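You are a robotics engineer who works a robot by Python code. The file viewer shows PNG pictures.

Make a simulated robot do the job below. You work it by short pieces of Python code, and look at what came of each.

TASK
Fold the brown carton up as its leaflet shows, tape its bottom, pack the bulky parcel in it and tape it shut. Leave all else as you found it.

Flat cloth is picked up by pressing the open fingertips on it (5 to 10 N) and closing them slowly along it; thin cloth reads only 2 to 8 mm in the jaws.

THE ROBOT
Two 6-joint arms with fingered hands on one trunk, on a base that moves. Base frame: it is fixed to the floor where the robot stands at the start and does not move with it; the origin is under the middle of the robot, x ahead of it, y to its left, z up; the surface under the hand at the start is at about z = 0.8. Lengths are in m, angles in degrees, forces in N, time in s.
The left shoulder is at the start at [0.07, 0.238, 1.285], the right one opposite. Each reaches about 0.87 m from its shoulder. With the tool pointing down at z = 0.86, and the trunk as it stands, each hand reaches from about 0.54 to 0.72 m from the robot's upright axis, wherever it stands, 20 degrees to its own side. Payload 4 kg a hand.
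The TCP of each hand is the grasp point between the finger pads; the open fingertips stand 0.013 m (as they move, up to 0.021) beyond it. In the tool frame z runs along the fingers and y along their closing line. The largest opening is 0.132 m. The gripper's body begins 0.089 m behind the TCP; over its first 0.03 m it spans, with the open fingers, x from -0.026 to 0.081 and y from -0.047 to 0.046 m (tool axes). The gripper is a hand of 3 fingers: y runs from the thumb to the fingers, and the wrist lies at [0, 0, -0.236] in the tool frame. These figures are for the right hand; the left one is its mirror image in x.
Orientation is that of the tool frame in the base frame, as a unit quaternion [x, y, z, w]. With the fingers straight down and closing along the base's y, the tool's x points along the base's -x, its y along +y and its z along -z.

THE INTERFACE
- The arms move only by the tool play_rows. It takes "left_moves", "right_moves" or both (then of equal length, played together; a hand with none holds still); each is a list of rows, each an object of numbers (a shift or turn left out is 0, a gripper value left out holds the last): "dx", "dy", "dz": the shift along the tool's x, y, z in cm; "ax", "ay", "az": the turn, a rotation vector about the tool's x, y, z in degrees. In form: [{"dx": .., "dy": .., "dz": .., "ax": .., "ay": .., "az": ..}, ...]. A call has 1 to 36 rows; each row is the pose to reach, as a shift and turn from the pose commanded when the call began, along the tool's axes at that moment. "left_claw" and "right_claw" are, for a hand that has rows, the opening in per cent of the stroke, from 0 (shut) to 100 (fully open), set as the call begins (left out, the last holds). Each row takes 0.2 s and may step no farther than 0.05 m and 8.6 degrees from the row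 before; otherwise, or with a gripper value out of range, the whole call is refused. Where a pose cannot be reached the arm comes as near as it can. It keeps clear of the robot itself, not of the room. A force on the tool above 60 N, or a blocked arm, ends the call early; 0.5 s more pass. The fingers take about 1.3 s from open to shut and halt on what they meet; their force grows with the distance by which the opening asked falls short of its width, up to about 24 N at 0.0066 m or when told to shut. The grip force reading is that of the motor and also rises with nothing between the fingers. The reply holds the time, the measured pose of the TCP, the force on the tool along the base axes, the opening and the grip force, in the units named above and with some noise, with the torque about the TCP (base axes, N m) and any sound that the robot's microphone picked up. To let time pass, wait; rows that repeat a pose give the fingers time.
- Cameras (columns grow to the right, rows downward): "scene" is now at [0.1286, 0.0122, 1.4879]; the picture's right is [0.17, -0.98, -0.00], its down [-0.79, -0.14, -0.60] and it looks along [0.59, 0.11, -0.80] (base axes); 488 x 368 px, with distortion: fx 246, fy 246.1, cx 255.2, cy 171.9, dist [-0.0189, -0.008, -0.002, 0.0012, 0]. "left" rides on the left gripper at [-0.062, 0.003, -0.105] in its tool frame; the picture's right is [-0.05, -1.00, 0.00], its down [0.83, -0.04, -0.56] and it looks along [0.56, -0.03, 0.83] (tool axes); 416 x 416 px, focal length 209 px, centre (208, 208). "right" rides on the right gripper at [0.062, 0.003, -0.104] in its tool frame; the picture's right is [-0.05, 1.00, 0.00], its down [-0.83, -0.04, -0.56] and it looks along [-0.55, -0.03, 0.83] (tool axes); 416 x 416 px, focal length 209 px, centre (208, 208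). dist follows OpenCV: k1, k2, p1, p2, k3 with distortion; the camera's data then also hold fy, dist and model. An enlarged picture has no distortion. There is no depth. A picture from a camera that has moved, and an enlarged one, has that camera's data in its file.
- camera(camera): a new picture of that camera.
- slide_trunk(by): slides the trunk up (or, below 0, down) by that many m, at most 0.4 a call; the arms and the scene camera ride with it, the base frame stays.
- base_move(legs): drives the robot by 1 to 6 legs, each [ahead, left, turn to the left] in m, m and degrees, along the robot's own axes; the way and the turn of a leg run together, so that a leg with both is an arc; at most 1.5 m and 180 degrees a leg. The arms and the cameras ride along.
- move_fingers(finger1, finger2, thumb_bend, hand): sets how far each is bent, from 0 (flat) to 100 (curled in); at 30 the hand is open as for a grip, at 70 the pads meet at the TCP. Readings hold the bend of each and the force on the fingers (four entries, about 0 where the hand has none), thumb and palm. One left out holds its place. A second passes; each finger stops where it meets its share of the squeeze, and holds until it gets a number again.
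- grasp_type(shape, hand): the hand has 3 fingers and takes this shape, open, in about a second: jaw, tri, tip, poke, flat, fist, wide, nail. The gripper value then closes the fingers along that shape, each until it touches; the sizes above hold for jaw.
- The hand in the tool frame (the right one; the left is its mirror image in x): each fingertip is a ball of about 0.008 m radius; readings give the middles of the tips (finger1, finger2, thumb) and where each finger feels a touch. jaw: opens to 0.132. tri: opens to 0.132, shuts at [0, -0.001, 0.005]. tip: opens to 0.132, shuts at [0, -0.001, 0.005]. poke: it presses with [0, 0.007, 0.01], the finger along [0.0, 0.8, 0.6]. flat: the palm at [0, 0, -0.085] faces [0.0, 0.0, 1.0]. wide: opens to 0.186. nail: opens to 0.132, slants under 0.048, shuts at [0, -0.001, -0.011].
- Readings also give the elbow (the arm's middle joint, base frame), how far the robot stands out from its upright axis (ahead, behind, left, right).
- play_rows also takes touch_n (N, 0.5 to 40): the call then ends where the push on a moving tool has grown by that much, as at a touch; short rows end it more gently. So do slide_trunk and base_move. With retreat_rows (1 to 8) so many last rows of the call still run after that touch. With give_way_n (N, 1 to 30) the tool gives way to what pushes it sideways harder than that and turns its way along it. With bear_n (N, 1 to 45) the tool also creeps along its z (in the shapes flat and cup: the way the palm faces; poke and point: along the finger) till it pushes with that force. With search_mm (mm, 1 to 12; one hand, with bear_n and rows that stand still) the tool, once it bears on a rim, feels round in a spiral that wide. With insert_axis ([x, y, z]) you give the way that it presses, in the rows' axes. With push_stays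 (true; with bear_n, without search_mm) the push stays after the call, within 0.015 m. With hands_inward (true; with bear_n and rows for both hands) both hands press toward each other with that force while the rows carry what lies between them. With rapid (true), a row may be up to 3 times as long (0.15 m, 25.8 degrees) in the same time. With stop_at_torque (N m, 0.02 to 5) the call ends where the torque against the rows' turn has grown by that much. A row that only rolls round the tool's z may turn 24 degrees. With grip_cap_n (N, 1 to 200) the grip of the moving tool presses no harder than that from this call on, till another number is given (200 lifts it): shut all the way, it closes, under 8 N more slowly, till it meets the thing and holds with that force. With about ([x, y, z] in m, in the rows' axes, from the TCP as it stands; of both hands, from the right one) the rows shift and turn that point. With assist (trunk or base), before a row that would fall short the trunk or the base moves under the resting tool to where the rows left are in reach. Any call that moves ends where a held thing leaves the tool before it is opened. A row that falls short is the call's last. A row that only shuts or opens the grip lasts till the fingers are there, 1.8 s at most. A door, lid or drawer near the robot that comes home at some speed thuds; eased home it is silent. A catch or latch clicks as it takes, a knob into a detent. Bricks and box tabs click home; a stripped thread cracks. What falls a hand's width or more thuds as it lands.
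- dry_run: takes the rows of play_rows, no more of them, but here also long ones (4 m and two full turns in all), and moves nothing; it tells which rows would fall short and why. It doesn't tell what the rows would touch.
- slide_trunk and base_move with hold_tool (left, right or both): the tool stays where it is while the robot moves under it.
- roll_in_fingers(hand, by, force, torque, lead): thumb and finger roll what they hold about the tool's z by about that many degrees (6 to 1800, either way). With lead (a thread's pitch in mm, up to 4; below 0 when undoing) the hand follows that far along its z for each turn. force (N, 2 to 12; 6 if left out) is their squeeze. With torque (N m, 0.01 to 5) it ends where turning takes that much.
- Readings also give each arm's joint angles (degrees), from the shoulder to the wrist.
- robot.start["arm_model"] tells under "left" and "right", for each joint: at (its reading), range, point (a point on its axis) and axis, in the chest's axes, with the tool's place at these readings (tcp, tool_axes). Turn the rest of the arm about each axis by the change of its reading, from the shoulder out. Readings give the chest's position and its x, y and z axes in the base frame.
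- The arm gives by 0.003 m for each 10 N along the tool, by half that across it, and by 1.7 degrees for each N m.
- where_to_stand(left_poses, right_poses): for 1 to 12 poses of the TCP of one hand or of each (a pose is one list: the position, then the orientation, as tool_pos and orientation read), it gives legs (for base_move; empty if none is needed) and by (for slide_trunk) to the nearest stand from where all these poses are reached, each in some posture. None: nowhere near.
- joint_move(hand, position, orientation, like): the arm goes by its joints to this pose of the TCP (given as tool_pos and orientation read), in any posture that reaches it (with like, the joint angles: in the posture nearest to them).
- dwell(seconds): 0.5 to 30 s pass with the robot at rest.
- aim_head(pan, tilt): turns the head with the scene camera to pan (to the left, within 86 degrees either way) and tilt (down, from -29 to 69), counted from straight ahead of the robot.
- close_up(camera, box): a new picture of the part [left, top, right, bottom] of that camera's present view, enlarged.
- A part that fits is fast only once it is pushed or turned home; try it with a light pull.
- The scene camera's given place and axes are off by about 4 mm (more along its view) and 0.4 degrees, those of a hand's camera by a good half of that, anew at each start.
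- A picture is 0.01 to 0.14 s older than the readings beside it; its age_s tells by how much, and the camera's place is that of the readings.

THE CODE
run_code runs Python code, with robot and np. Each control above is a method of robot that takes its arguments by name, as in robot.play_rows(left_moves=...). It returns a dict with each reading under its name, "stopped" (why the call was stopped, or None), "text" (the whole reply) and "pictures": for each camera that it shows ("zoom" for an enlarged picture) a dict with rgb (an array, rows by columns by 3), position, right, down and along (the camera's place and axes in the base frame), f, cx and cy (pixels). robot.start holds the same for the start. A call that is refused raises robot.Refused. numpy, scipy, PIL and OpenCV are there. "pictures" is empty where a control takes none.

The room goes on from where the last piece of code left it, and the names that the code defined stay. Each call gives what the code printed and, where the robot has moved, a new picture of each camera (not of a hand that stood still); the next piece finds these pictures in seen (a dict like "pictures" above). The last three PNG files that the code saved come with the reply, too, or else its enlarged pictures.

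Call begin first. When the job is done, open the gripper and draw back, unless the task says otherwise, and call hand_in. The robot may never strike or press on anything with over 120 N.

Request:
begin()

```text
The code runs in /workdir/runs/start0.
t: 0.0
left_tool_pos: [0.6569, 0.2363, 0.9688]
left_orientation: [0.0, 1.0, 0.0, 0.0]
left_contact_force: [-0.5, 1.2, -0.8]
left_moment: [0.02, 0.0, 0.03]
left_finger_gap: 0.132
left_grasp_force: 0.0
left_shape: jaw
left_bend: [30.0, 30.0, 30.0]
left_finger forces: [0.0, 0.1, 0.0, 0.0, 0.0, 0.0]
left_fingertips: [[-0.0123, 0.0741, 0.0051], [0.0118, 0.0744, 0.0057], [-0.0001, -0.0755, 0.0044]]
left_joint angles: [54.3, 0.0, 0.0, 56.8, 0.0, -110.9, 90.0]
left_elbow: [0.3456, 0.2369, 1.1222]
right_tool_pos: [0.516, -0.4014, 0.9014]
right_orientation: [0.001, 1.0, -0.001, 0.0]
right_contact_force: [0.5, -0.9, 0.1]
right_moment: [0.0, -0.01, -0.01]
right_finger_gap: 0.1319
right_grasp_force: 0.1
right_shape: jaw
right_bend: [30.0, 30.0, 30.0]
right_finger forces: [0.1, 0.1, 0.1, 0.0, 0.0, 0.0]
right_fingertips: [[0.012, 0.074, 0.0049], [-0.0123, 0.0744, 0.0045], [-0.0006, -0.0746, 0.0029]]
right_joint angles: [24.0, 27.4, 0.0, 89.7, -152.6, 113.6, 89.8]
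right_elbow: [0.2099, -0.3832, 1.0336]
trunk travel left (down, up): [-0.731, 0.209]
robot x, y, heading: [0.0019, -0.0005, -0.0]
stands out: [0.744, 0.235, 0.32, 0.486]
chest position: [0.004, 0.0005, 1.2848]
chest axes: [[1.0, 0.0, -0.0032], [0.0, 1.0, 0.0006], [0.0032, -0.0006, 1.0]]
head pan, tilt: [10.1, 52.9]
at 0 s; pictures: scene, right, left
```

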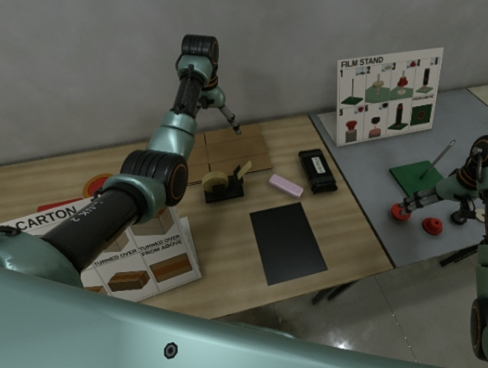

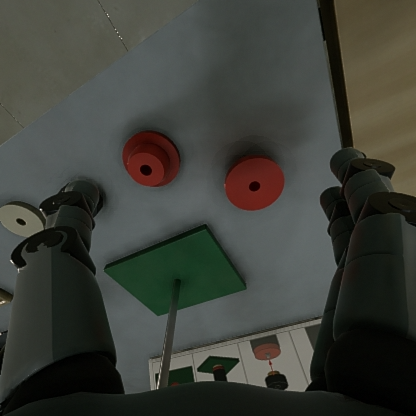

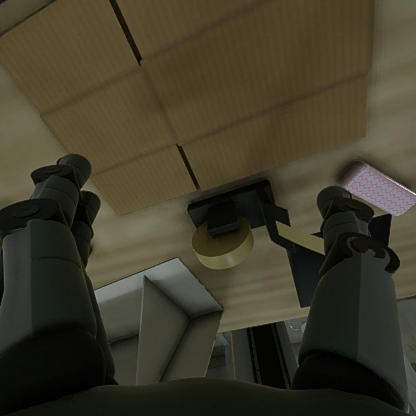

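```python
import numpy as np, cv2, time
from PIL import Image
print(robot.start.keys())
print(robot.start['arm_model'])
print({k:v for k,v in robot.start['pictures']['scene'].items() if k!='rgb'})
r=robot.close_up(camera='scene', box=[0,170,220,335])
Image.fromarray(r['pictures']['zoom']['rgb']).save('a.png')
print(r['pictures']['zoom']['rgb'].shape)
r=robot.close_up(camera='scene', box=[170,100,360,243])
Image.fromarray(r['pictures']['zoom']['rgb']).save('b.png')
```

```text
dict_keys(['stopped', 'text', 't', 'left_tool_pos', 'left_orientation', 'left_contact_force', 'left_moment', 'left_finger_gap', 'left_grasp_force', 'left_shape', 'left_bend', 'left_finger forces', 'left_fingertips', 'left_joint angles', 'left_elbow', 'right_tool_pos', 'right_orientation', 'right_contact_force', 'right_moment', 'right_finger_gap', 'right_grasp_force', 'right_shape', 'right_bend', 'right_finger forces', 'right_fingertips', 'right_joint angles', 'right_elbow', 'trunk travel left (down, up)', 'robot x, y, heading', 'stands out', 'chest position', 'chest axes', 'head pan, tilt', 'pictures', 'arm_model'])
{'left': {'at': [54.26, 0.0, 0.0, 56.81, 0.0, -110.93, 90.05], 'range': [[-66.0, 170.0], [-23.0, 147.0], [0.0, 0.0], [2.0, 144.0], [-164.0, 164.0], [-115.0, 115.0], [-172.0, 172.0]], 'point': [[0.0658, 0.1686, 0.0006], [0.0658, 0.2384, 0.0005], [0.1441, 0.2384, -0.0554], [0.344, 0.2383, -0.1615], [0.449, 0.2383, -0.1528], [0.6489, 0.2384, -0.075], [0.6492, 0.2383, -0.13]], 'axis': [[0.0, -1.0, 0.0006], [0.5815, 0.0005, 0.8136], [0.0, 0.0, 0.0], [0.0, -1.0, 0.0006], [-0.932, -0.0002, -0.3625], [0.0, -1.0, 0.0006], [-0.0057, 0.0006, 1.0]], 'slides': [False, False, False, False, False, False, False], 'tcp': [0.6502, 0.2382, -0.3114], 'tool_axes': [[-1.0, -0.0008, -0.0057], [-0.0008, 1.0, -0.0006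], [0.0057, -0.0006, -1.0]]}, 'right': {'at': [23.96, 27.45, 0.0, 89.74, -152.63, 113.62, 89.84], 'range': [[-66.0, 170.0], [-23.0, 147.0], [0.0, 0.0], [2.0, 144.0], [-164.0, 164.0], [-115.0, 115.0], [-172.0, 172.0]], 'point': [[0.0658, -0.1671, 0.0008], [0.0658, -0.2369, 0.0008], [0.1008, -0.2813, -0.0771], [0.2095, -0.3848, -0.2464], [0.3125, -0.3988, -0.2298], [0.5086, -0.3992, -0.1428], [0.5089, -0.3993, -0.1978]], 'axis': [[0.0, -1.0, 0.0006], [-0.9125, -0.0002, -0.4091], [0.0, 0.0, 0.0], [-0.1886, -0.8872, 0.4211], [0.9141, -0.0018, 0.4055], [0.0024, 1.0, -0.0009], [0.0052, -0.001, -1.0]], 'slides': [False, False, False, False, False, False, False], 'tcp': [0.5098, -0.3994, -0.3792], 'tool_axes': [[-1.0, -0.0004, -0.0052], [-0.0004, 1.0, -0.001], [0.0052, -0.001, -1.0]]}}
{'position': array([0.1286, 0.0122, 1.4879]), 'right': array([ 0.1747, -0.9846, -0.0011]), 'down': array([-0.7871, -0.1389, -0.601 ]), 'along': array([ 0.5916,  0.1059, -0.7992]), 'f': 246.0, 'cx': 255.2, 'cy': 171.9, 'fy': 246.1, 'dist': array([-0.0189, -0.008 , -0.002 ,  0.0012,  0.    ]), 'model': 'radial', 'age_s': 0.041}
(372, 488, 3)
at 0 s; pictures: a.png, b.png
```

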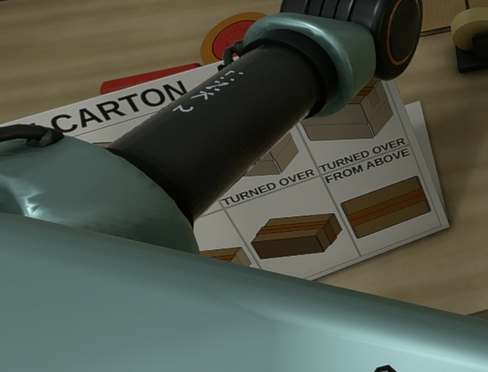

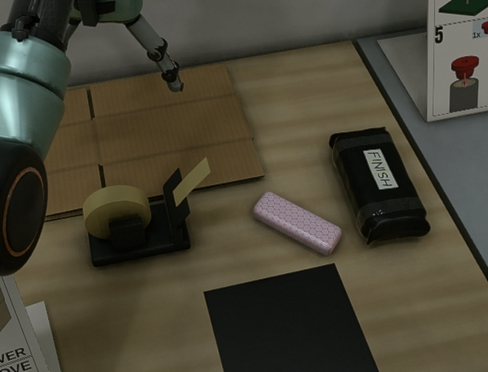

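```python
from scipy.spatial.transform import Rotation as R
import json
S={'r':robot.start}
def upd(r):
    S['r']=r
    return r
def pose(h):
    r=S['r']; return np.array(r[h+'_tool_pos'],float), R.from_quat(r[h+'_orientation'])
def st(r=None,hs=('left','right')):
    r=r or S['r']
    print('t',r['t'],'stopped',r['stopped'])
    for h in hs:
        Rm=R.from_quat(r[h+'_orientation']).as_matrix()
        print(h,np.round(r[h+'_tool_pos'],4).tolist(),'x',np.round(Rm[:,0],2).tolist(),'y',np.round(Rm[:,1],2).tolist(),'z',np.round(Rm[:,2],2).tolist(),'F',r[h+'_contact_force'],'gap',r[h+'_finger_gap'],'gf',r[h+'_grasp_force'],'ff',r[h+'_finger forces'], 'J',r[h+'_joint angles'])
def save(p,name,scale=1):
    im=Image.fromarray(p['rgb'] if isinstance(p,dict) else p)
    if scale!=1: im=im.resize((int(im.width*scale),int(im.height*scale)),Image.LANCZOS)
    im.save(name)
def ray(p,u,v):
    if 'dist' in p and p['dist'] is not None and np.any(p['dist']):
        K=np.array([[p['f'],0,p['cx']],[0,p.get('fy',p['f']),p['cy']],[0,0,1]])
        x,y=cv2.undistortPoints(np.array([[[u,v]]],float),K,np.array(p['dist']))[0,0]
    else:
        x=(u-p['cx'])/p['f']; y=(v-p['cy'])/p.get('fy',p['f'])
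    d=np.array(p['along'])+x*np.array(p['right'])+y*np.array(p['down'])
    return np.array(p['position']),d/np.linalg.norm(d)
def hit(p,u,v,z=0.8):
    o,d=ray(p,u,v); return o+d*(z-o[2])/d[2]
def proj(p,X):
    X=np.atleast_2d(np.array(X,float))-np.array(p['position'])
    c=np.stack([X@np.array(p['right']),X@np.array(p['down']),X@np.array(p['along'])],1)
    K=np.array([[p['f'],0,p['cx']],[0,p.get('fy',p['f']),p['cy']],[0,0,1]])
    dist=np.array(p['dist']) if 'dist' in p and p['dist'] is not None else np.zeros(5)
    return cv2.projectPoints(c,np.zeros(3),np.zeros(3),K,dist)[0][:,0]
def tri(*obs):
    A=np.zeros((3,3));b=np.zeros(3);rs=[]
    for p,u,v in obs:
        o,d=ray(p,u,v);M=np.eye(3)-np.outer(d,d);A+=M;b+=M@o;rs.append((M,o))
    X=np.linalg.solve(A,b)
    return X,[round(float(np.linalg.norm(M@(X-o))),4) for M,o in rs]
def zoom(cam,box,name=None,scale=1):
    r=robot.close_up(camera=cam,box=[int(x) for x in box]);p=r['pictures']['zoom']
    if name: save(p,name,scale)
    return p
def cam(c,name=None,scale=1):
    r=robot.camera(camera=c);p=r['pictures'][c]
    if name: save(p,name,scale)
    return p
P0=robot.start['pictures']
r=upd(robot.slide_trunk(by=0.19)); st()
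r=upd(robot.aim_head(pan=35,tilt=55)); 
print(r['text'])
```

```text
t 2.9 stopped None
left [0.6571, 0.2363, 1.1583] x [-1.0, -0.0, 0.0] y [-0.0, 1.0, 0.0] z [-0.0, 0.0, -1.0] F [0.4, 0.5, -0.2] gap 0.132 gf 0.1 ff [0.0, 0.0, 0.0, 0.0, 0.0, 0.0] J [54.3, 0.0, 0.0, 56.8, 0.0, -111.1, 90.0]
right [0.5171, -0.3997, 1.0922] x [-1.0, 0.0, 0.0] y [0.0, 1.0, -0.0] z [-0.0, -0.0, -1.0] F [-0.4, 0.3, 0.2] gap 0.1319 gf 0.0 ff [0.1, 0.0, 0.0, 0.0, 0.0, 0.1] J [24.1, 27.4, 0.0, 89.7, -152.6, 113.9, 89.8]
t: 4.2
left_tool_pos: [0.6566, 0.2367, 1.1595]
left_orientation: [0.0, 1.0, 0.001, -0.001]
left_contact_force: [0.0, -1.0, 0.1]
left_moment: [-0.02, 0.01, 0.03]
left_finger_gap: 0.132
left_grasp_force: 0.1
left_shape: jaw
left_bend: [30.0, 30.0, 30.0]
left_finger forces: [0.0, 0.0, 0.0, 0.0, 0.0, 0.0]
left_fingertips: [[-0.0123, 0.0741, 0.0051], [0.0118, 0.0744, 0.0057], [-0.0001, -0.0755, 0.0044]]
left_joint angles: [54.3, 0.0, 0.0, 57.0, 0.0, -111.2, 90.0]
left_elbow: [0.347, 0.2388, 1.3115]
right_tool_pos: [0.5162, -0.4009, 1.0904]
right_orientation: [0.001, 1.0, -0.001, 0.0]
right_contact_force: [-1.0, -0.1, -0.6]
right_moment: [-0.01, 0.0, 0.02]
right_finger_gap: 0.1319
right_grasp_force: 0.1
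right_shape: jaw
right_bend: [30.0, 30.0, 30.0]
right_finger forces: [0.0, 0.0, 0.0, 0.0, 0.0, 0.0]
right_fingertips: [[0.012, 0.074, 0.0049], [-0.0123, 0.0744, 0.0045], [-0.0006, -0.0746, 0.0029]]
right_joint angles: [24.0, 27.5, 0.0, 89.9, -152.5, 113.8, 89.9]
right_elbow: [0.2145, -0.3862, 1.2292]
trunk travel left (down, up): [-0.921, 0.019]
robot x, y, heading: [0.0019, -0.0005, -0.0]
stands out: [0.744, 0.235, 0.32, 0.486]
chest position: [0.0047, -0.0011, 1.4746]
chest axes: [[1.0, 0.0, -0.0032], [0.0, 1.0, 0.0006], [0.0032, -0.0006, 1.0]]
head pan, tilt: [35.0, 55.0]
at 4 s; pictures: scene, right, left
```

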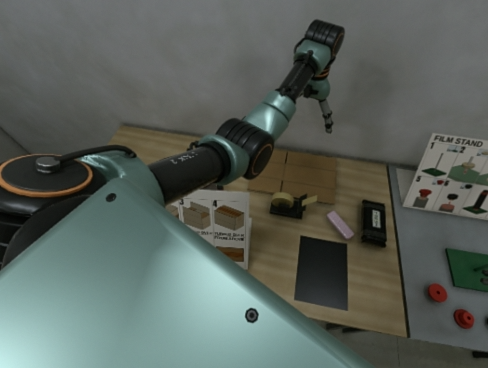

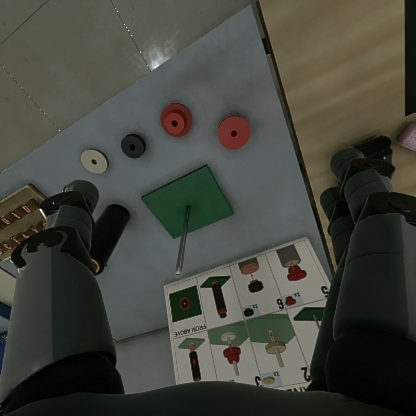

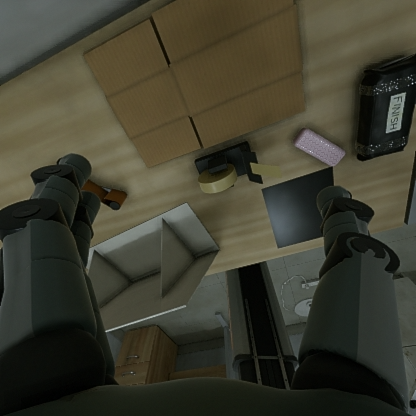

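```python
P1=seen
r=upd(robot.aim_head(pan=85,tilt=35)); cam('scene','a.png',1.5)
r=upd(robot.aim_head(pan=-85,tilt=35)); cam('scene','b.png',1.5)
r=upd(robot.aim_head(pan=10,tilt=55)); 
save(P1['left'],'c.png',2)
for uv in [(111,137),(397,168),(408,345),(260,290)]:
    print(uv,hit(P1['scene'],*uv))
for uv in [(310,114),(394,268),(210,322),(0,166)]:
    print(uv,hit(P0['scene'],*uv))
```

```text
(111, 137) [0.3790023  1.08459836 0.8       ]
(397, 168) [ 0.98510307 -0.10697716  0.8       ]
(408, 345) [ 0.35911304 -0.3350951   0.8       ]
(260, 290) [0.23662091 0.10977686 0.8       ]
(310, 114) [ 0.98119193 -0.07222987  0.8       ]
(394, 268) [ 0.38021878 -0.3260847   0.8       ]
(210, 322) [0.17112308 0.13188295 0.8       ]
(0, 166) [0.49789946 1.03730202 0.8       ]
at 11 s; pictures: scene, a.png, b.png, c.png
```

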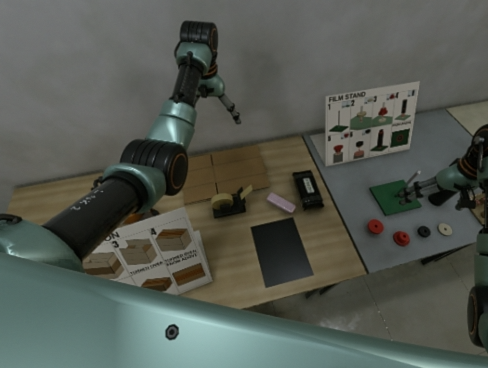

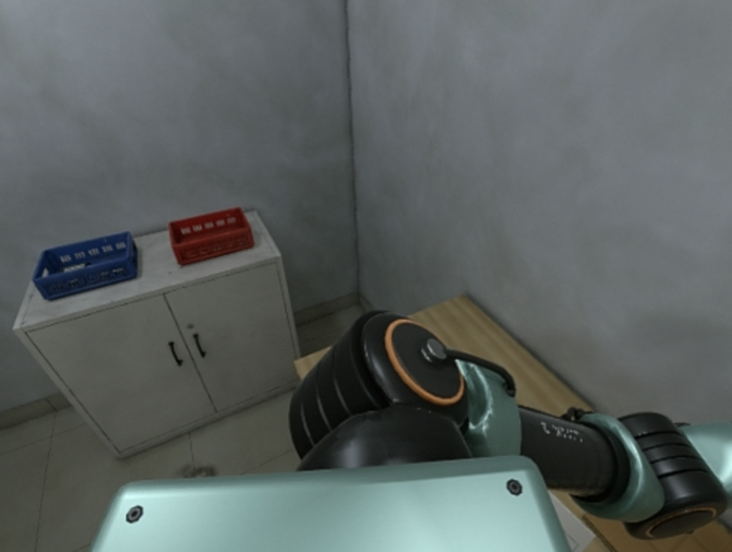

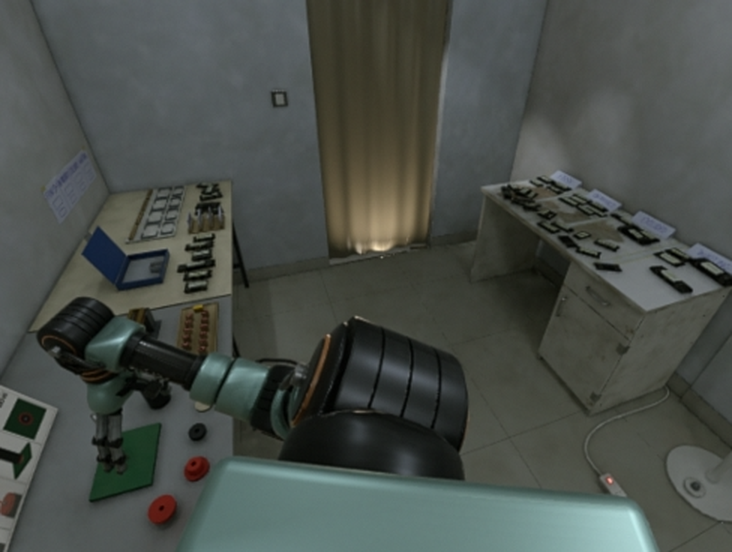

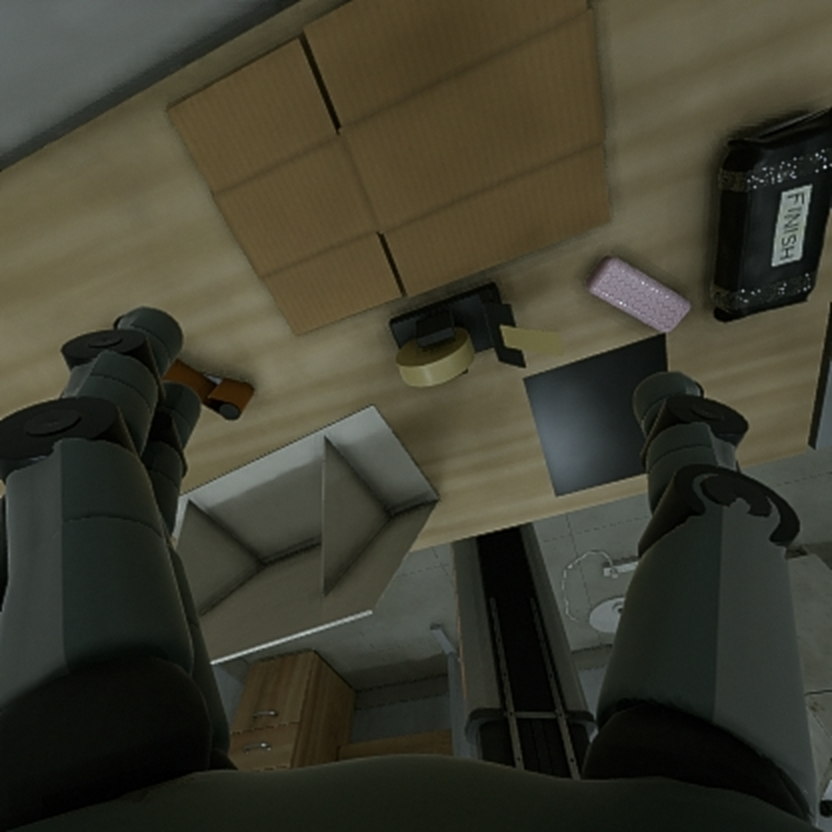

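```python
r=upd(robot.base_move(legs=[[-0.25,0,0],[0,0,24],[0,0.32,0]])); st(); print(r['robot x, y, heading'])
r=upd(robot.aim_head(pan=0,tilt=50)); 
```

```text
t 15.8 stopped None
left [0.1313, 0.7699, 1.1606] x [-0.92, -0.4, 0.0] y [-0.4, 0.92, 0.0] z [-0.0, 0.0, -1.0] F [-0.6, 1.1, 0.1] gap 0.132 gf 0.2 ff [0.0, 0.0, 0.0, 0.0, 0.0, 0.1] J [54.3, 0.0, 0.0, 57.0, 0.0, -111.2, 90.0]
right [0.2594, 0.1294, 1.0897] x [-0.92, -0.4, 0.0] y [-0.4, 0.92, 0.01] z [-0.01, 0.01, -1.0] F [-0.3, 0.0, -0.2] gap 0.1319 gf 0.1 ff [0.1, 0.1, 0.0, 0.0, 0.0, 0.0] J [24.0, 27.5, 0.0, 89.9, -152.5, 113.9, 89.9]
[-0.3762, 0.2938, 24.1]
at 17 s; pictures: scene, right, left
```

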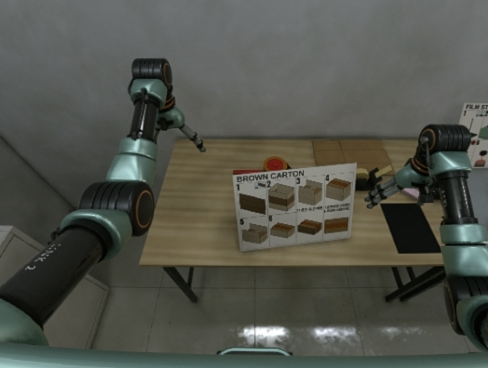

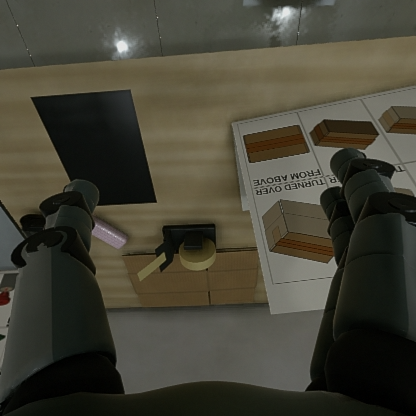

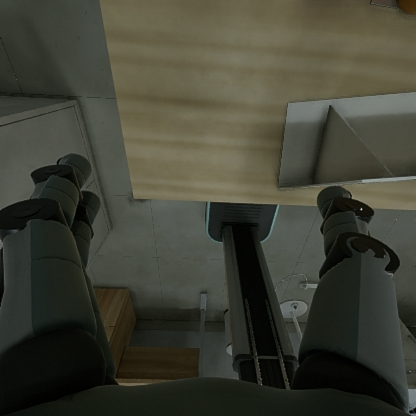

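```python
P2=seen
zoom('scene',[228,158,362,258],'a.png',2)
zoom('scene',[230,172,302,222],'b.png',2)
zoom('scene',[290,168,362,220],'c.png',2)
```

```text
at 17 s; pictures: a.png, b.png, c.png
```

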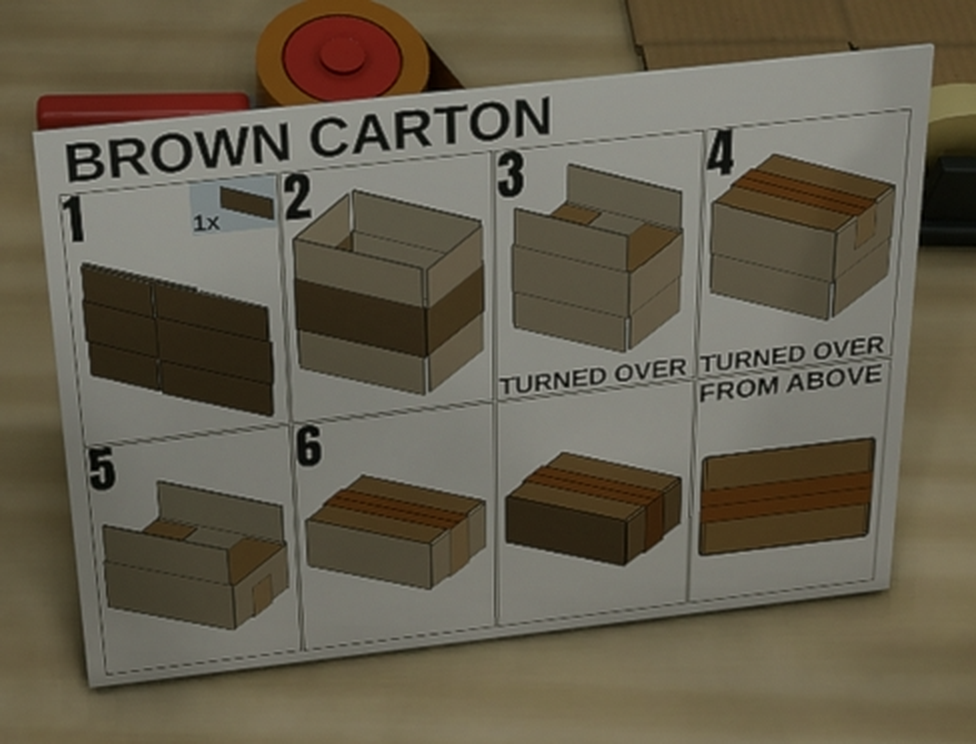

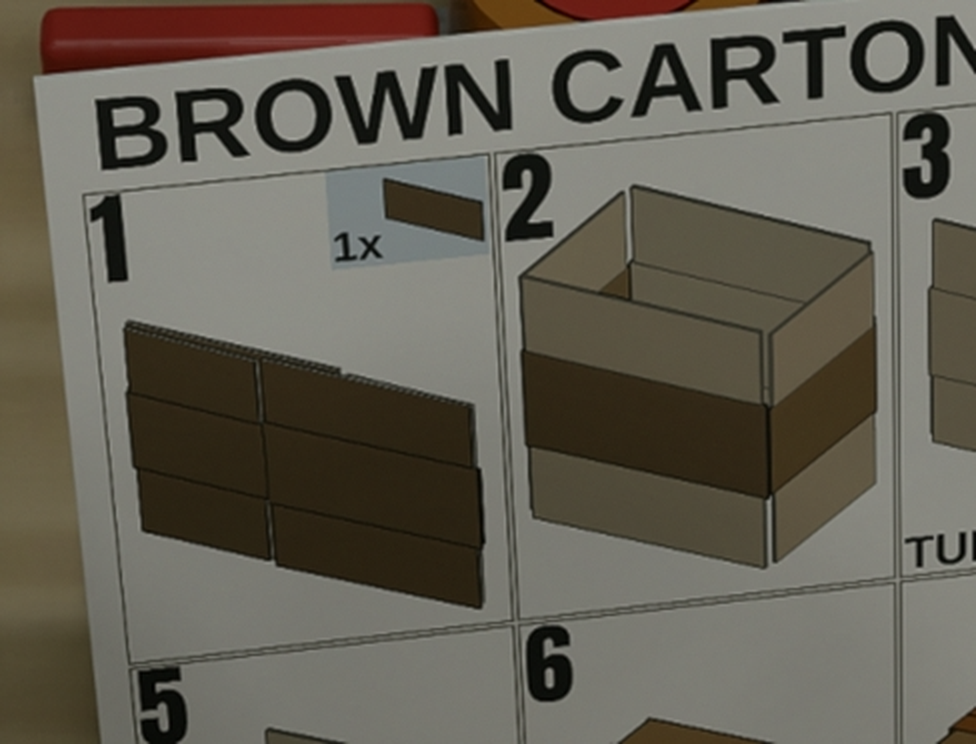

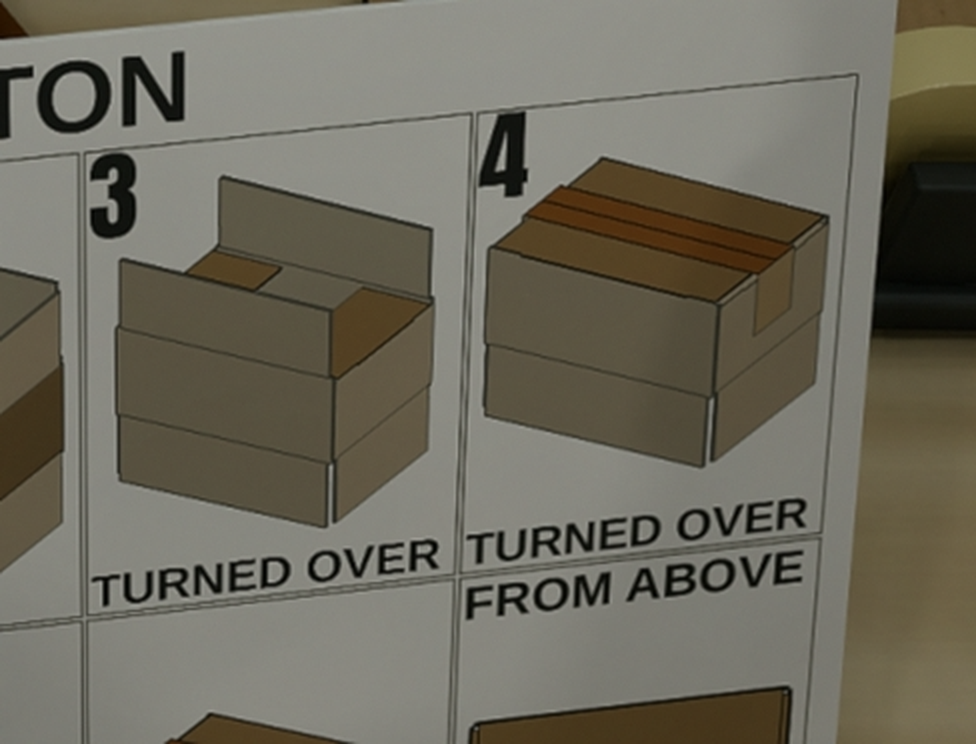

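```python
zoom('scene',[236,208,300,256],'a.png',2)
zoom('scene',[292,202,356,250],'b.png',2)
zoom('scene',[215,125,335,200],'c.png',2)
```

```text
at 17 s; pictures: a.png, b.png, c.png
```

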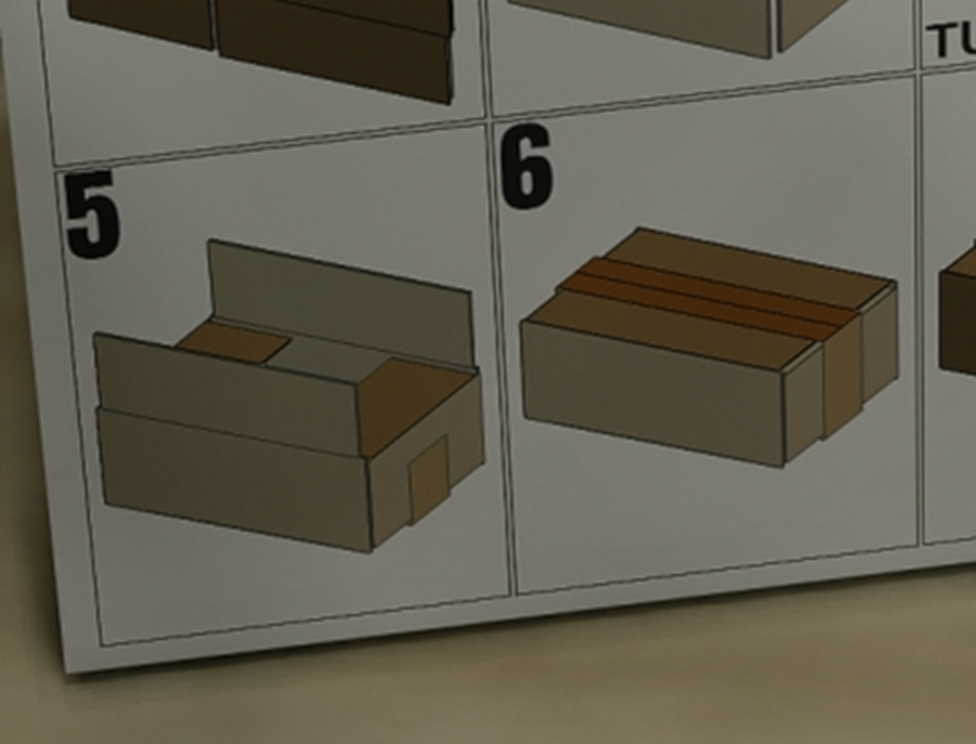

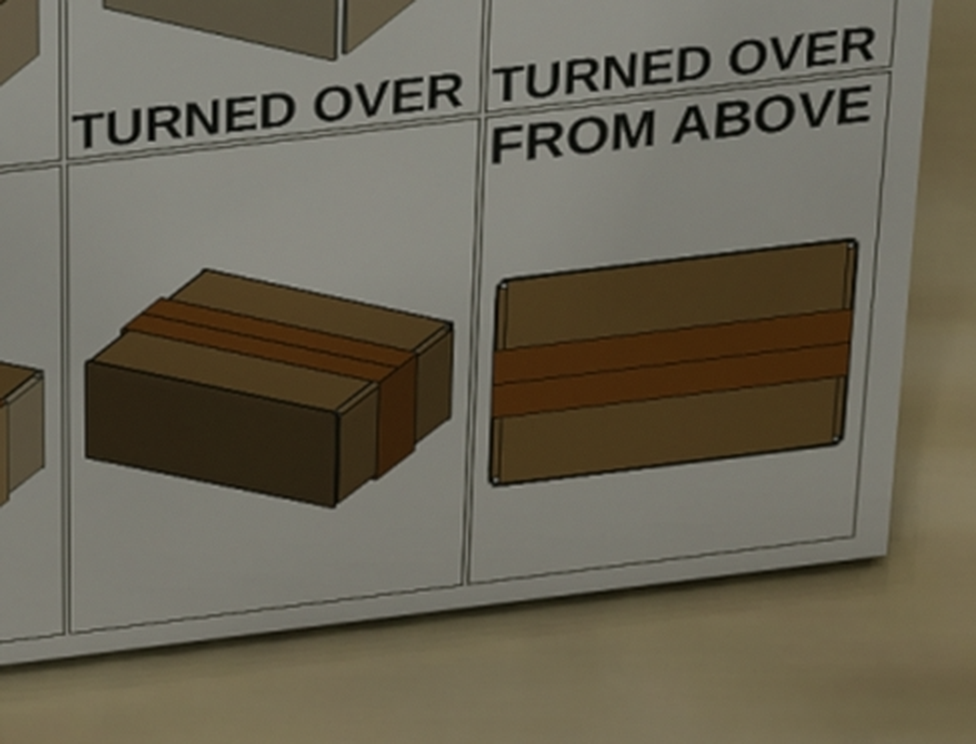

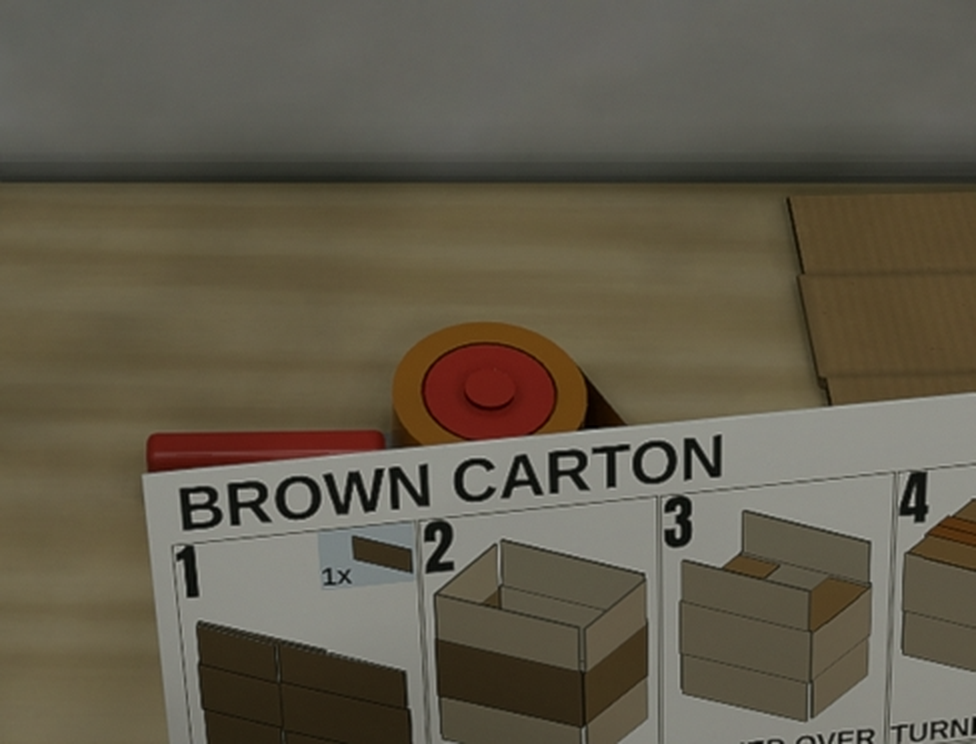

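```python
for uv in [(176,137),(400,139),(139,265),(440,265)]:
    print(uv,hit(P2['scene'],*uv))
a=hit(P2['scene'],176,137);b=hit(P2['scene'],400,139);print(np.degrees(np.arctan2(*(a-b)[[1,0]]))-90)
a=hit(P2['scene'],139,265);b=hit(P2['scene'],440,265);print(np.degrees(np.arctan2(*(a-b)[[1,0]]))-90)
print(robot.dry_run.__doc__)
```

```text
(176, 137) [0.46511418 1.12127971 0.8       ]
(400, 139) [0.92827856 0.03474552 0.8       ]
(139, 265) [-0.1479697   0.84549257  0.8       ]
(440, 265) [ 0.28479937 -0.1403166   0.8       ]
23.087429169116206
23.70141823503903
None
at 17 s; pictures: none, as the robot has not moved
```

```python
TH=23.6
RW=R.from_euler('z',TH,degrees=True)   # table frame -> base
def W(p): return RW.inv().apply(np.array(p,float))
def B(p): return RW.apply(np.array(p,float))
def wp(p):
    q=dict(p)
    if q.get('W'): return q
    for k in ('position','right','down','along'): q[k]=W(p[k])
    q['W']=True
    return q
def pose(h):
    r=S['r']; return W(r[h+'_tool_pos']), RW.inv()*R.from_quat(r[h+'_orientation'])
def force(h): return W(S['r'][h+'_contact_force'])
def base():
    x,y,hd=S['r']['robot x, y, heading']; p=W([x,y,0]); return np.array([p[0],p[1],hd-TH])
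def tips(h):
    p,Rm=pose(h); return p+Rm.apply(np.array(S['r'][h+'_fingertips']))
def st(hs=('left','right')):
    r=S['r']
    if isinstance(hs,str): hs=(hs,)
    print('t',r['t'],'stopped',r['stopped'],'base',np.round(base(),3).tolist(),'chest z',r['chest position'][2])
    for h in hs:
        p,Rm=pose(h);M=Rm.as_matrix()
        print(' ',h,np.round(p,4).tolist(),'x',np.round(M[:,0],2).tolist(),'y',np.round(M[:,1],2).tolist(),'z',np.round(M[:,2],2).tolist(),'F',np.round(force(h),1).tolist(),'M',np.round(W(r[h+'_moment']),2).tolist(),'gap',r[h+'_finger_gap'],'gf',r[h+'_grasp_force'],'ff',r[h+'_finger forces'], 'J',r[h+'_joint angles'])
    extra=[l for l in r['text'].split('\n') if l.split(':')[0] not in r or l.startswith('sound')]
    if extra: print('  extra:',extra)
def zoom(cam,box,name=None,scale=1):
    r=robot.close_up(camera=cam,box=[int(x) for x in box]);p=wp(r['pictures']['zoom'])
    if name: save(p,name,scale)
    return p
def cam(c,name=None,scale=1):
    r=robot.camera(camera=c);p=wp(r['pictures'][c])
    if name: save(p,name,scale)
    return p
def ori(z,y):
    z=np.array(z,float);z/=np.linalg.norm(z);y=np.array(y,float);y-=z*(y@z);y/=np.linalg.norm(y)
    return R.from_matrix(np.stack([np.cross(y,z),y,z],1))
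def rot(ax,deg): 
    ax=np.array(ax,float); return R.from_rotvec(ax/np.linalg.norm(ax)*np.radians(deg))
def interp(p0,R0,p1,R1,n):
    rv=(R1*R0.inv()).as_rotvec()
    return [(p0+(p1-p0)*i/n, R.from_rotvec(rv*i/n)*R0) for i in range(1,n+1)]
def nsteps(p0,R0,p1,R1,step,ang):
    return max(1,int(np.ceil(np.linalg.norm(p1-p0)/step-1e-6)),int(np.ceil(np.degrees((R1*R0.inv()).magnitude())/ang-1e-6)))
def torows(p0,R0,path):
    rows=[]
    for p,Rm in path:
        d=R0.inv().apply(p-p0)*100; a=np.degrees((R0.inv()*Rm).as_rotvec())
        rows.append(dict(dx=float(d[0]),dy=float(d[1]),dz=float(d[2]),ax=float(a[0]),ay=float(a[1]),az=float(a[2])))
    return rows
def mkpath(h,wps,step=0.03,ang=6):
    p,Rm=pose(h);path=[]
    for w in wps:
        p1=p if w[0] is None else np.array(w[0],float); R1=Rm if w[1] is None else w[1]
        path+=interp(p,Rm,p1,R1,nsteps(p,Rm,p1,R1,step,ang)); p,Rm=p1,R1
    return path
def dry(h,wps,step=0.1,ang=20):
    p,Rm=pose(h)
    r=robot.dry_run(**{h+'_moves':torows(p,Rm,mkpath(h,wps,step,ang))})
    return r['text']
def play(paths,claw=None,**kw):
    # paths: dict hand-> list of (p,R)
    n=max(len(v) for v in paths.values())
    paths={h:v+[v[-1]]*(n-len(v)) for h,v in paths.items()}
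    i=0; ref={h:pose(h) for h in paths}
    while i<n:
        a={}
        for h,v in paths.items():
            a[h+'_moves']=torows(*ref[h],v[i:i+36])
            if claw is not None and i==0:
                c=claw.get(h) if isinstance(claw,dict) else claw
                if c is not None: a[h+'_claw']=c
            ref[h]=v[min(i+36,n)-1]
        r=upd(robot.play_rows(**a,**kw)); i+=36
        if r['stopped']: break
    return r
def go(h,p=None,Rm=None,claw=None,step=0.03,ang=6,hold=0,**kw):
    path=mkpath(h,[(p,Rm)],step,ang); path+= [path[-1]]*hold
    return play({h:path},claw,**kw)
def gop(h,wps,claw=None,step=0.03,ang=6,hold=0,**kw):
    path=mkpath(h,wps,step,ang); path+= [path[-1]]*hold
    return play({h:path},claw,**kw)
def rel(h,d,**kw): return go(h,pose(h)[0]+np.array(d,float),None,**kw)
def bpose(p,Rm): return [float(x) for x in B(p)]+[float(x) for x in (RW*Rm).as_quat()]
def jm(h,p,Rm,like=None):
    a=bpose(p,Rm);kw={}
    if like is not None: kw['like']=[float(x) for x in like]
    return upd(robot.joint_move(hand=h,position=a[:3],orientation=a[3:],**kw))
def drive_to(x,y,hd=0,**kw):
    b=base(); d=np.array([x-b[0],y-b[1]]);c,s=np.cos(np.radians(b[2])),np.sin(np.radians(b[2]))
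    legs=[]
    if np.linalg.norm(d)>0.003: legs.append([float(c*d[0]+s*d[1]),float(-s*d[0]+c*d[1]),0])
    if abs(hd-b[2])>0.4: legs.append([0,0,float(hd-b[2])])
    if legs: return upd(robot.base_move(legs=legs,**kw))
P0={k:wp(v) for k,v in P0.items()};P1={k:wp(v) for k,v in P1.items()};P2={k:wp(v) for k,v in P2.items()}
st()
print('gun roll',hit(P2['scene'],275,163,0.86))
print('leaflet',hit(P2['scene'],240,250),hit(P2['scene'],350,237))
print(tri((P2['scene'],356,164),(P1['scene'],249,191)))
for nm,uv in dict(c1=(85,53),c2=(150,166),c3=(305,110),disp=(222,158),case=(318,147),parcel=(385,110),mat1=(262,190),mat2=(278,247)).items():
    print(nm,hit(P1['left'],*uv))
```

```text
t 17.0 stopped None base [-0.227, 0.42, 0.5] chest z 1.4744
  left [0.428, 0.6573, 1.159] x [-1.0, -0.01, 0.0] y [-0.01, 1.0, 0.0] z [-0.0, 0.0, -1.0] F [0.2, 1.1, -0.8] M [-0.02, 0.01, -0.02] gap 0.132 gf 0.1 ff [0.0, 0.0, 0.0, 0.1, 0.0, 0.0] J [54.3, 0.0, 0.0, 57.0, 0.0, -111.2, 90.0]
  right [0.2892, 0.019, 1.0918] x [-1.0, -0.01, 0.0] y [-0.01, 1.0, 0.0] z [-0.0, 0.0, -1.0] F [0.0, 0.9, 0.4] M [-0.01, -0.01, -0.03] gap 0.1319 gf 0.1 ff [0.1, 0.1, 0.1, 0.0, 0.0, 0.0] J [24.0, 27.5, 0.0, 89.9, -152.5, 113.9, 89.9]
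gun roll [0.63953921 0.33249285 0.86      ]
leaflet [0.26212214 0.47547356 0.8       ] [0.31453424 0.05691861 0.8       ]
(array([0.46600904, 0.07949124, 1.05801174]), [0.0059, 0.0059])
c1 [0.8520647  0.12926162 0.8       ]
c2 [0.62316351 0.12691828 0.8       ]
c3 [ 0.6189466  -0.22699952  0.8       ]
disp [ 0.58223118 -0.03753758  0.8       ]
case [ 0.53118285 -0.24582124  0.8       ]
parcel [ 0.56194458 -0.37874845  0.8       ]
mat1 [ 0.46738615 -0.10535687  0.8       ]
mat2 [ 0.25519041 -0.10807861  0.8       ]
at 17 s; pictures: none, as the robot has not moved
```

```python
DOWN=ori([0,0,-1],[0,1,0])
go('right',pose('right')[0]+[0.03,-0.05,0.1],DOWN)
drive_to(-0.02,0.2,0); st()
print(dry('left',[([0.68,0.38,1.13],DOWN)]))
```

```text
t 20.8 stopped None base [-0.023, 0.198, -0.4] chest z 1.4732
  left [0.6358, 0.4321, 1.1586] x [-1.0, 0.0, 0.0] y [0.0, 1.0, 0.0] z [-0.0, 0.0, -1.0] F [-0.2, -0.2, -1.0] M [0.0, 0.01, 0.0] gap 0.132 gf 0.0 ff [0.0, 0.1, 0.0, 0.1, 0.1, 0.1] J [54.5, -0.1, 0.0, 56.7, -0.1, -111.1, 90.1]
  right [0.4974, -0.218, 1.1135] x [-1.0, 0.0, -0.0] y [0.0, 1.0, 0.0] z [0.0, 0.0, -1.0] F [0.1, 0.4, 0.6] M [0.03, 0.02, -0.02] gap 0.1319 gf 0.0 ff [0.1, 0.0, 0.0, 0.0, 0.0, 0.0] J [26.8, 29.7, 0.0, 89.0, -150.5, 115.4, 89.4]
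every row is in reach
left fingertips at the last pose, as now bent (base frame): [[0.448, 0.693, 1.127], [0.426, 0.683, 1.127], [0.497, 0.551, 1.128]]
at 21 s; pictures: scene, right, left
```

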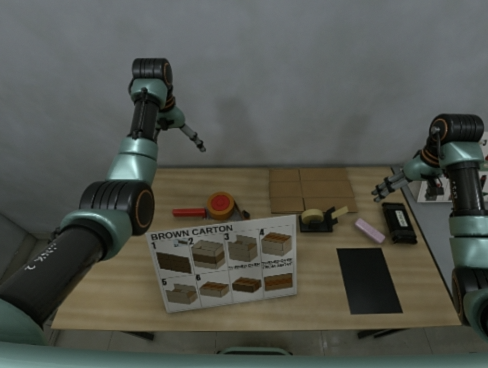

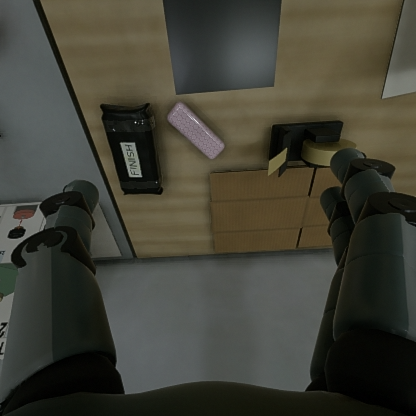

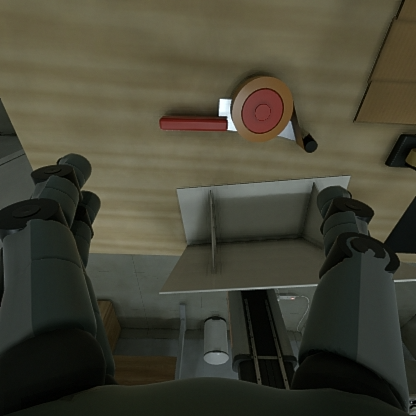

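```python
P3={k:wp(v) for k,v in seen.items()}
G1=zoom('left',[150,40,330,200],'a.png',2)
G2=zoom('left',[255,80,335,160],'b.png',2)
G3=zoom('scene',[165,178,260,235],'c.png',2)
```

```text
at 21 s; pictures: a.png, b.png, c.png
```

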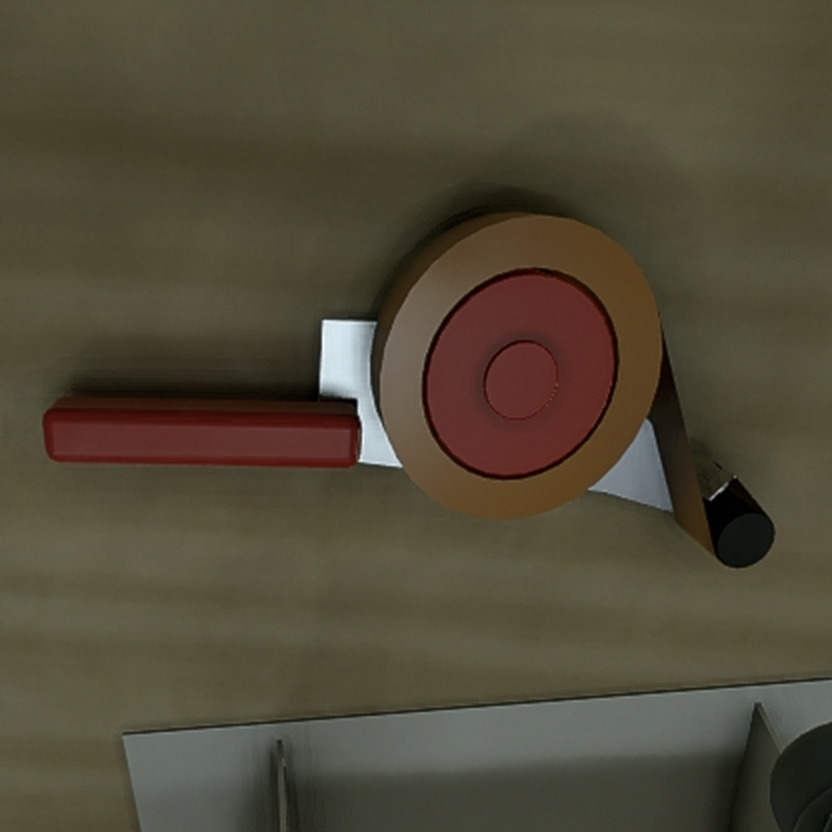

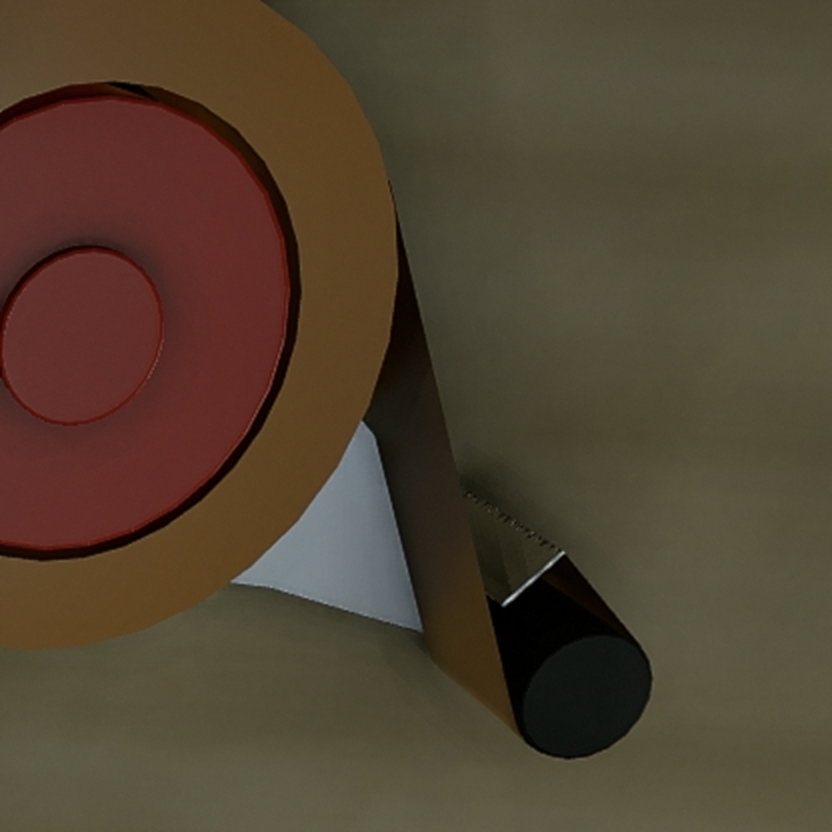

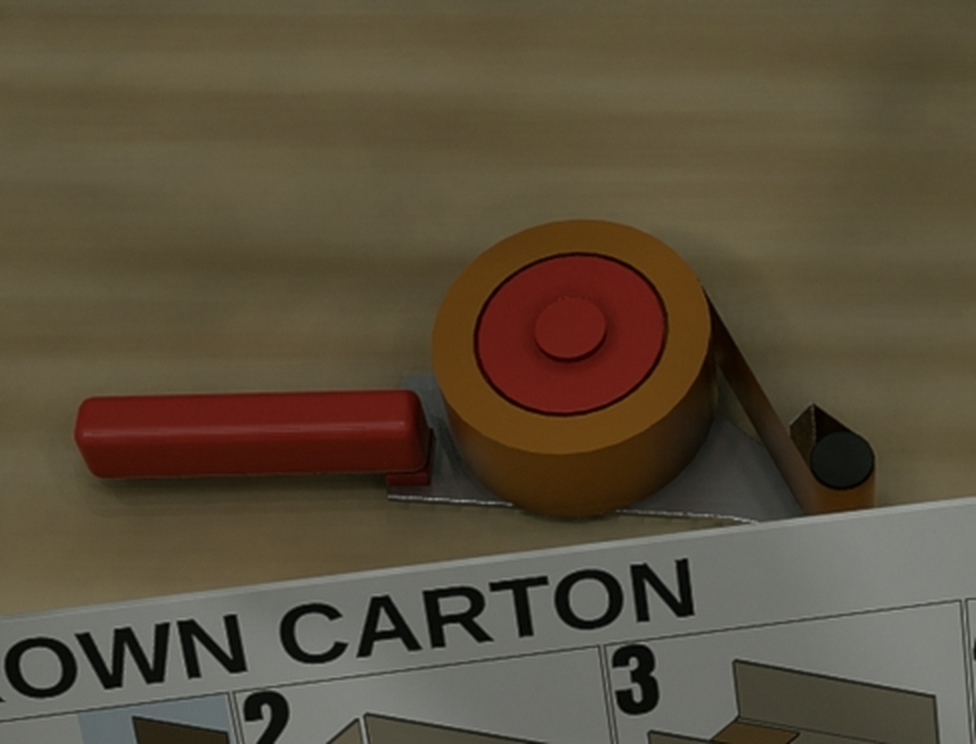

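```python
C1=zoom('scene',[258,155,368,238],'a.png',2)
C2=zoom('right',[200,140,340,280],'b.png',2)
C3=zoom('right',[85,85,235,215],'c.png',2)
```

```text
at 21 s; pictures: a.png, b.png, c.png
```

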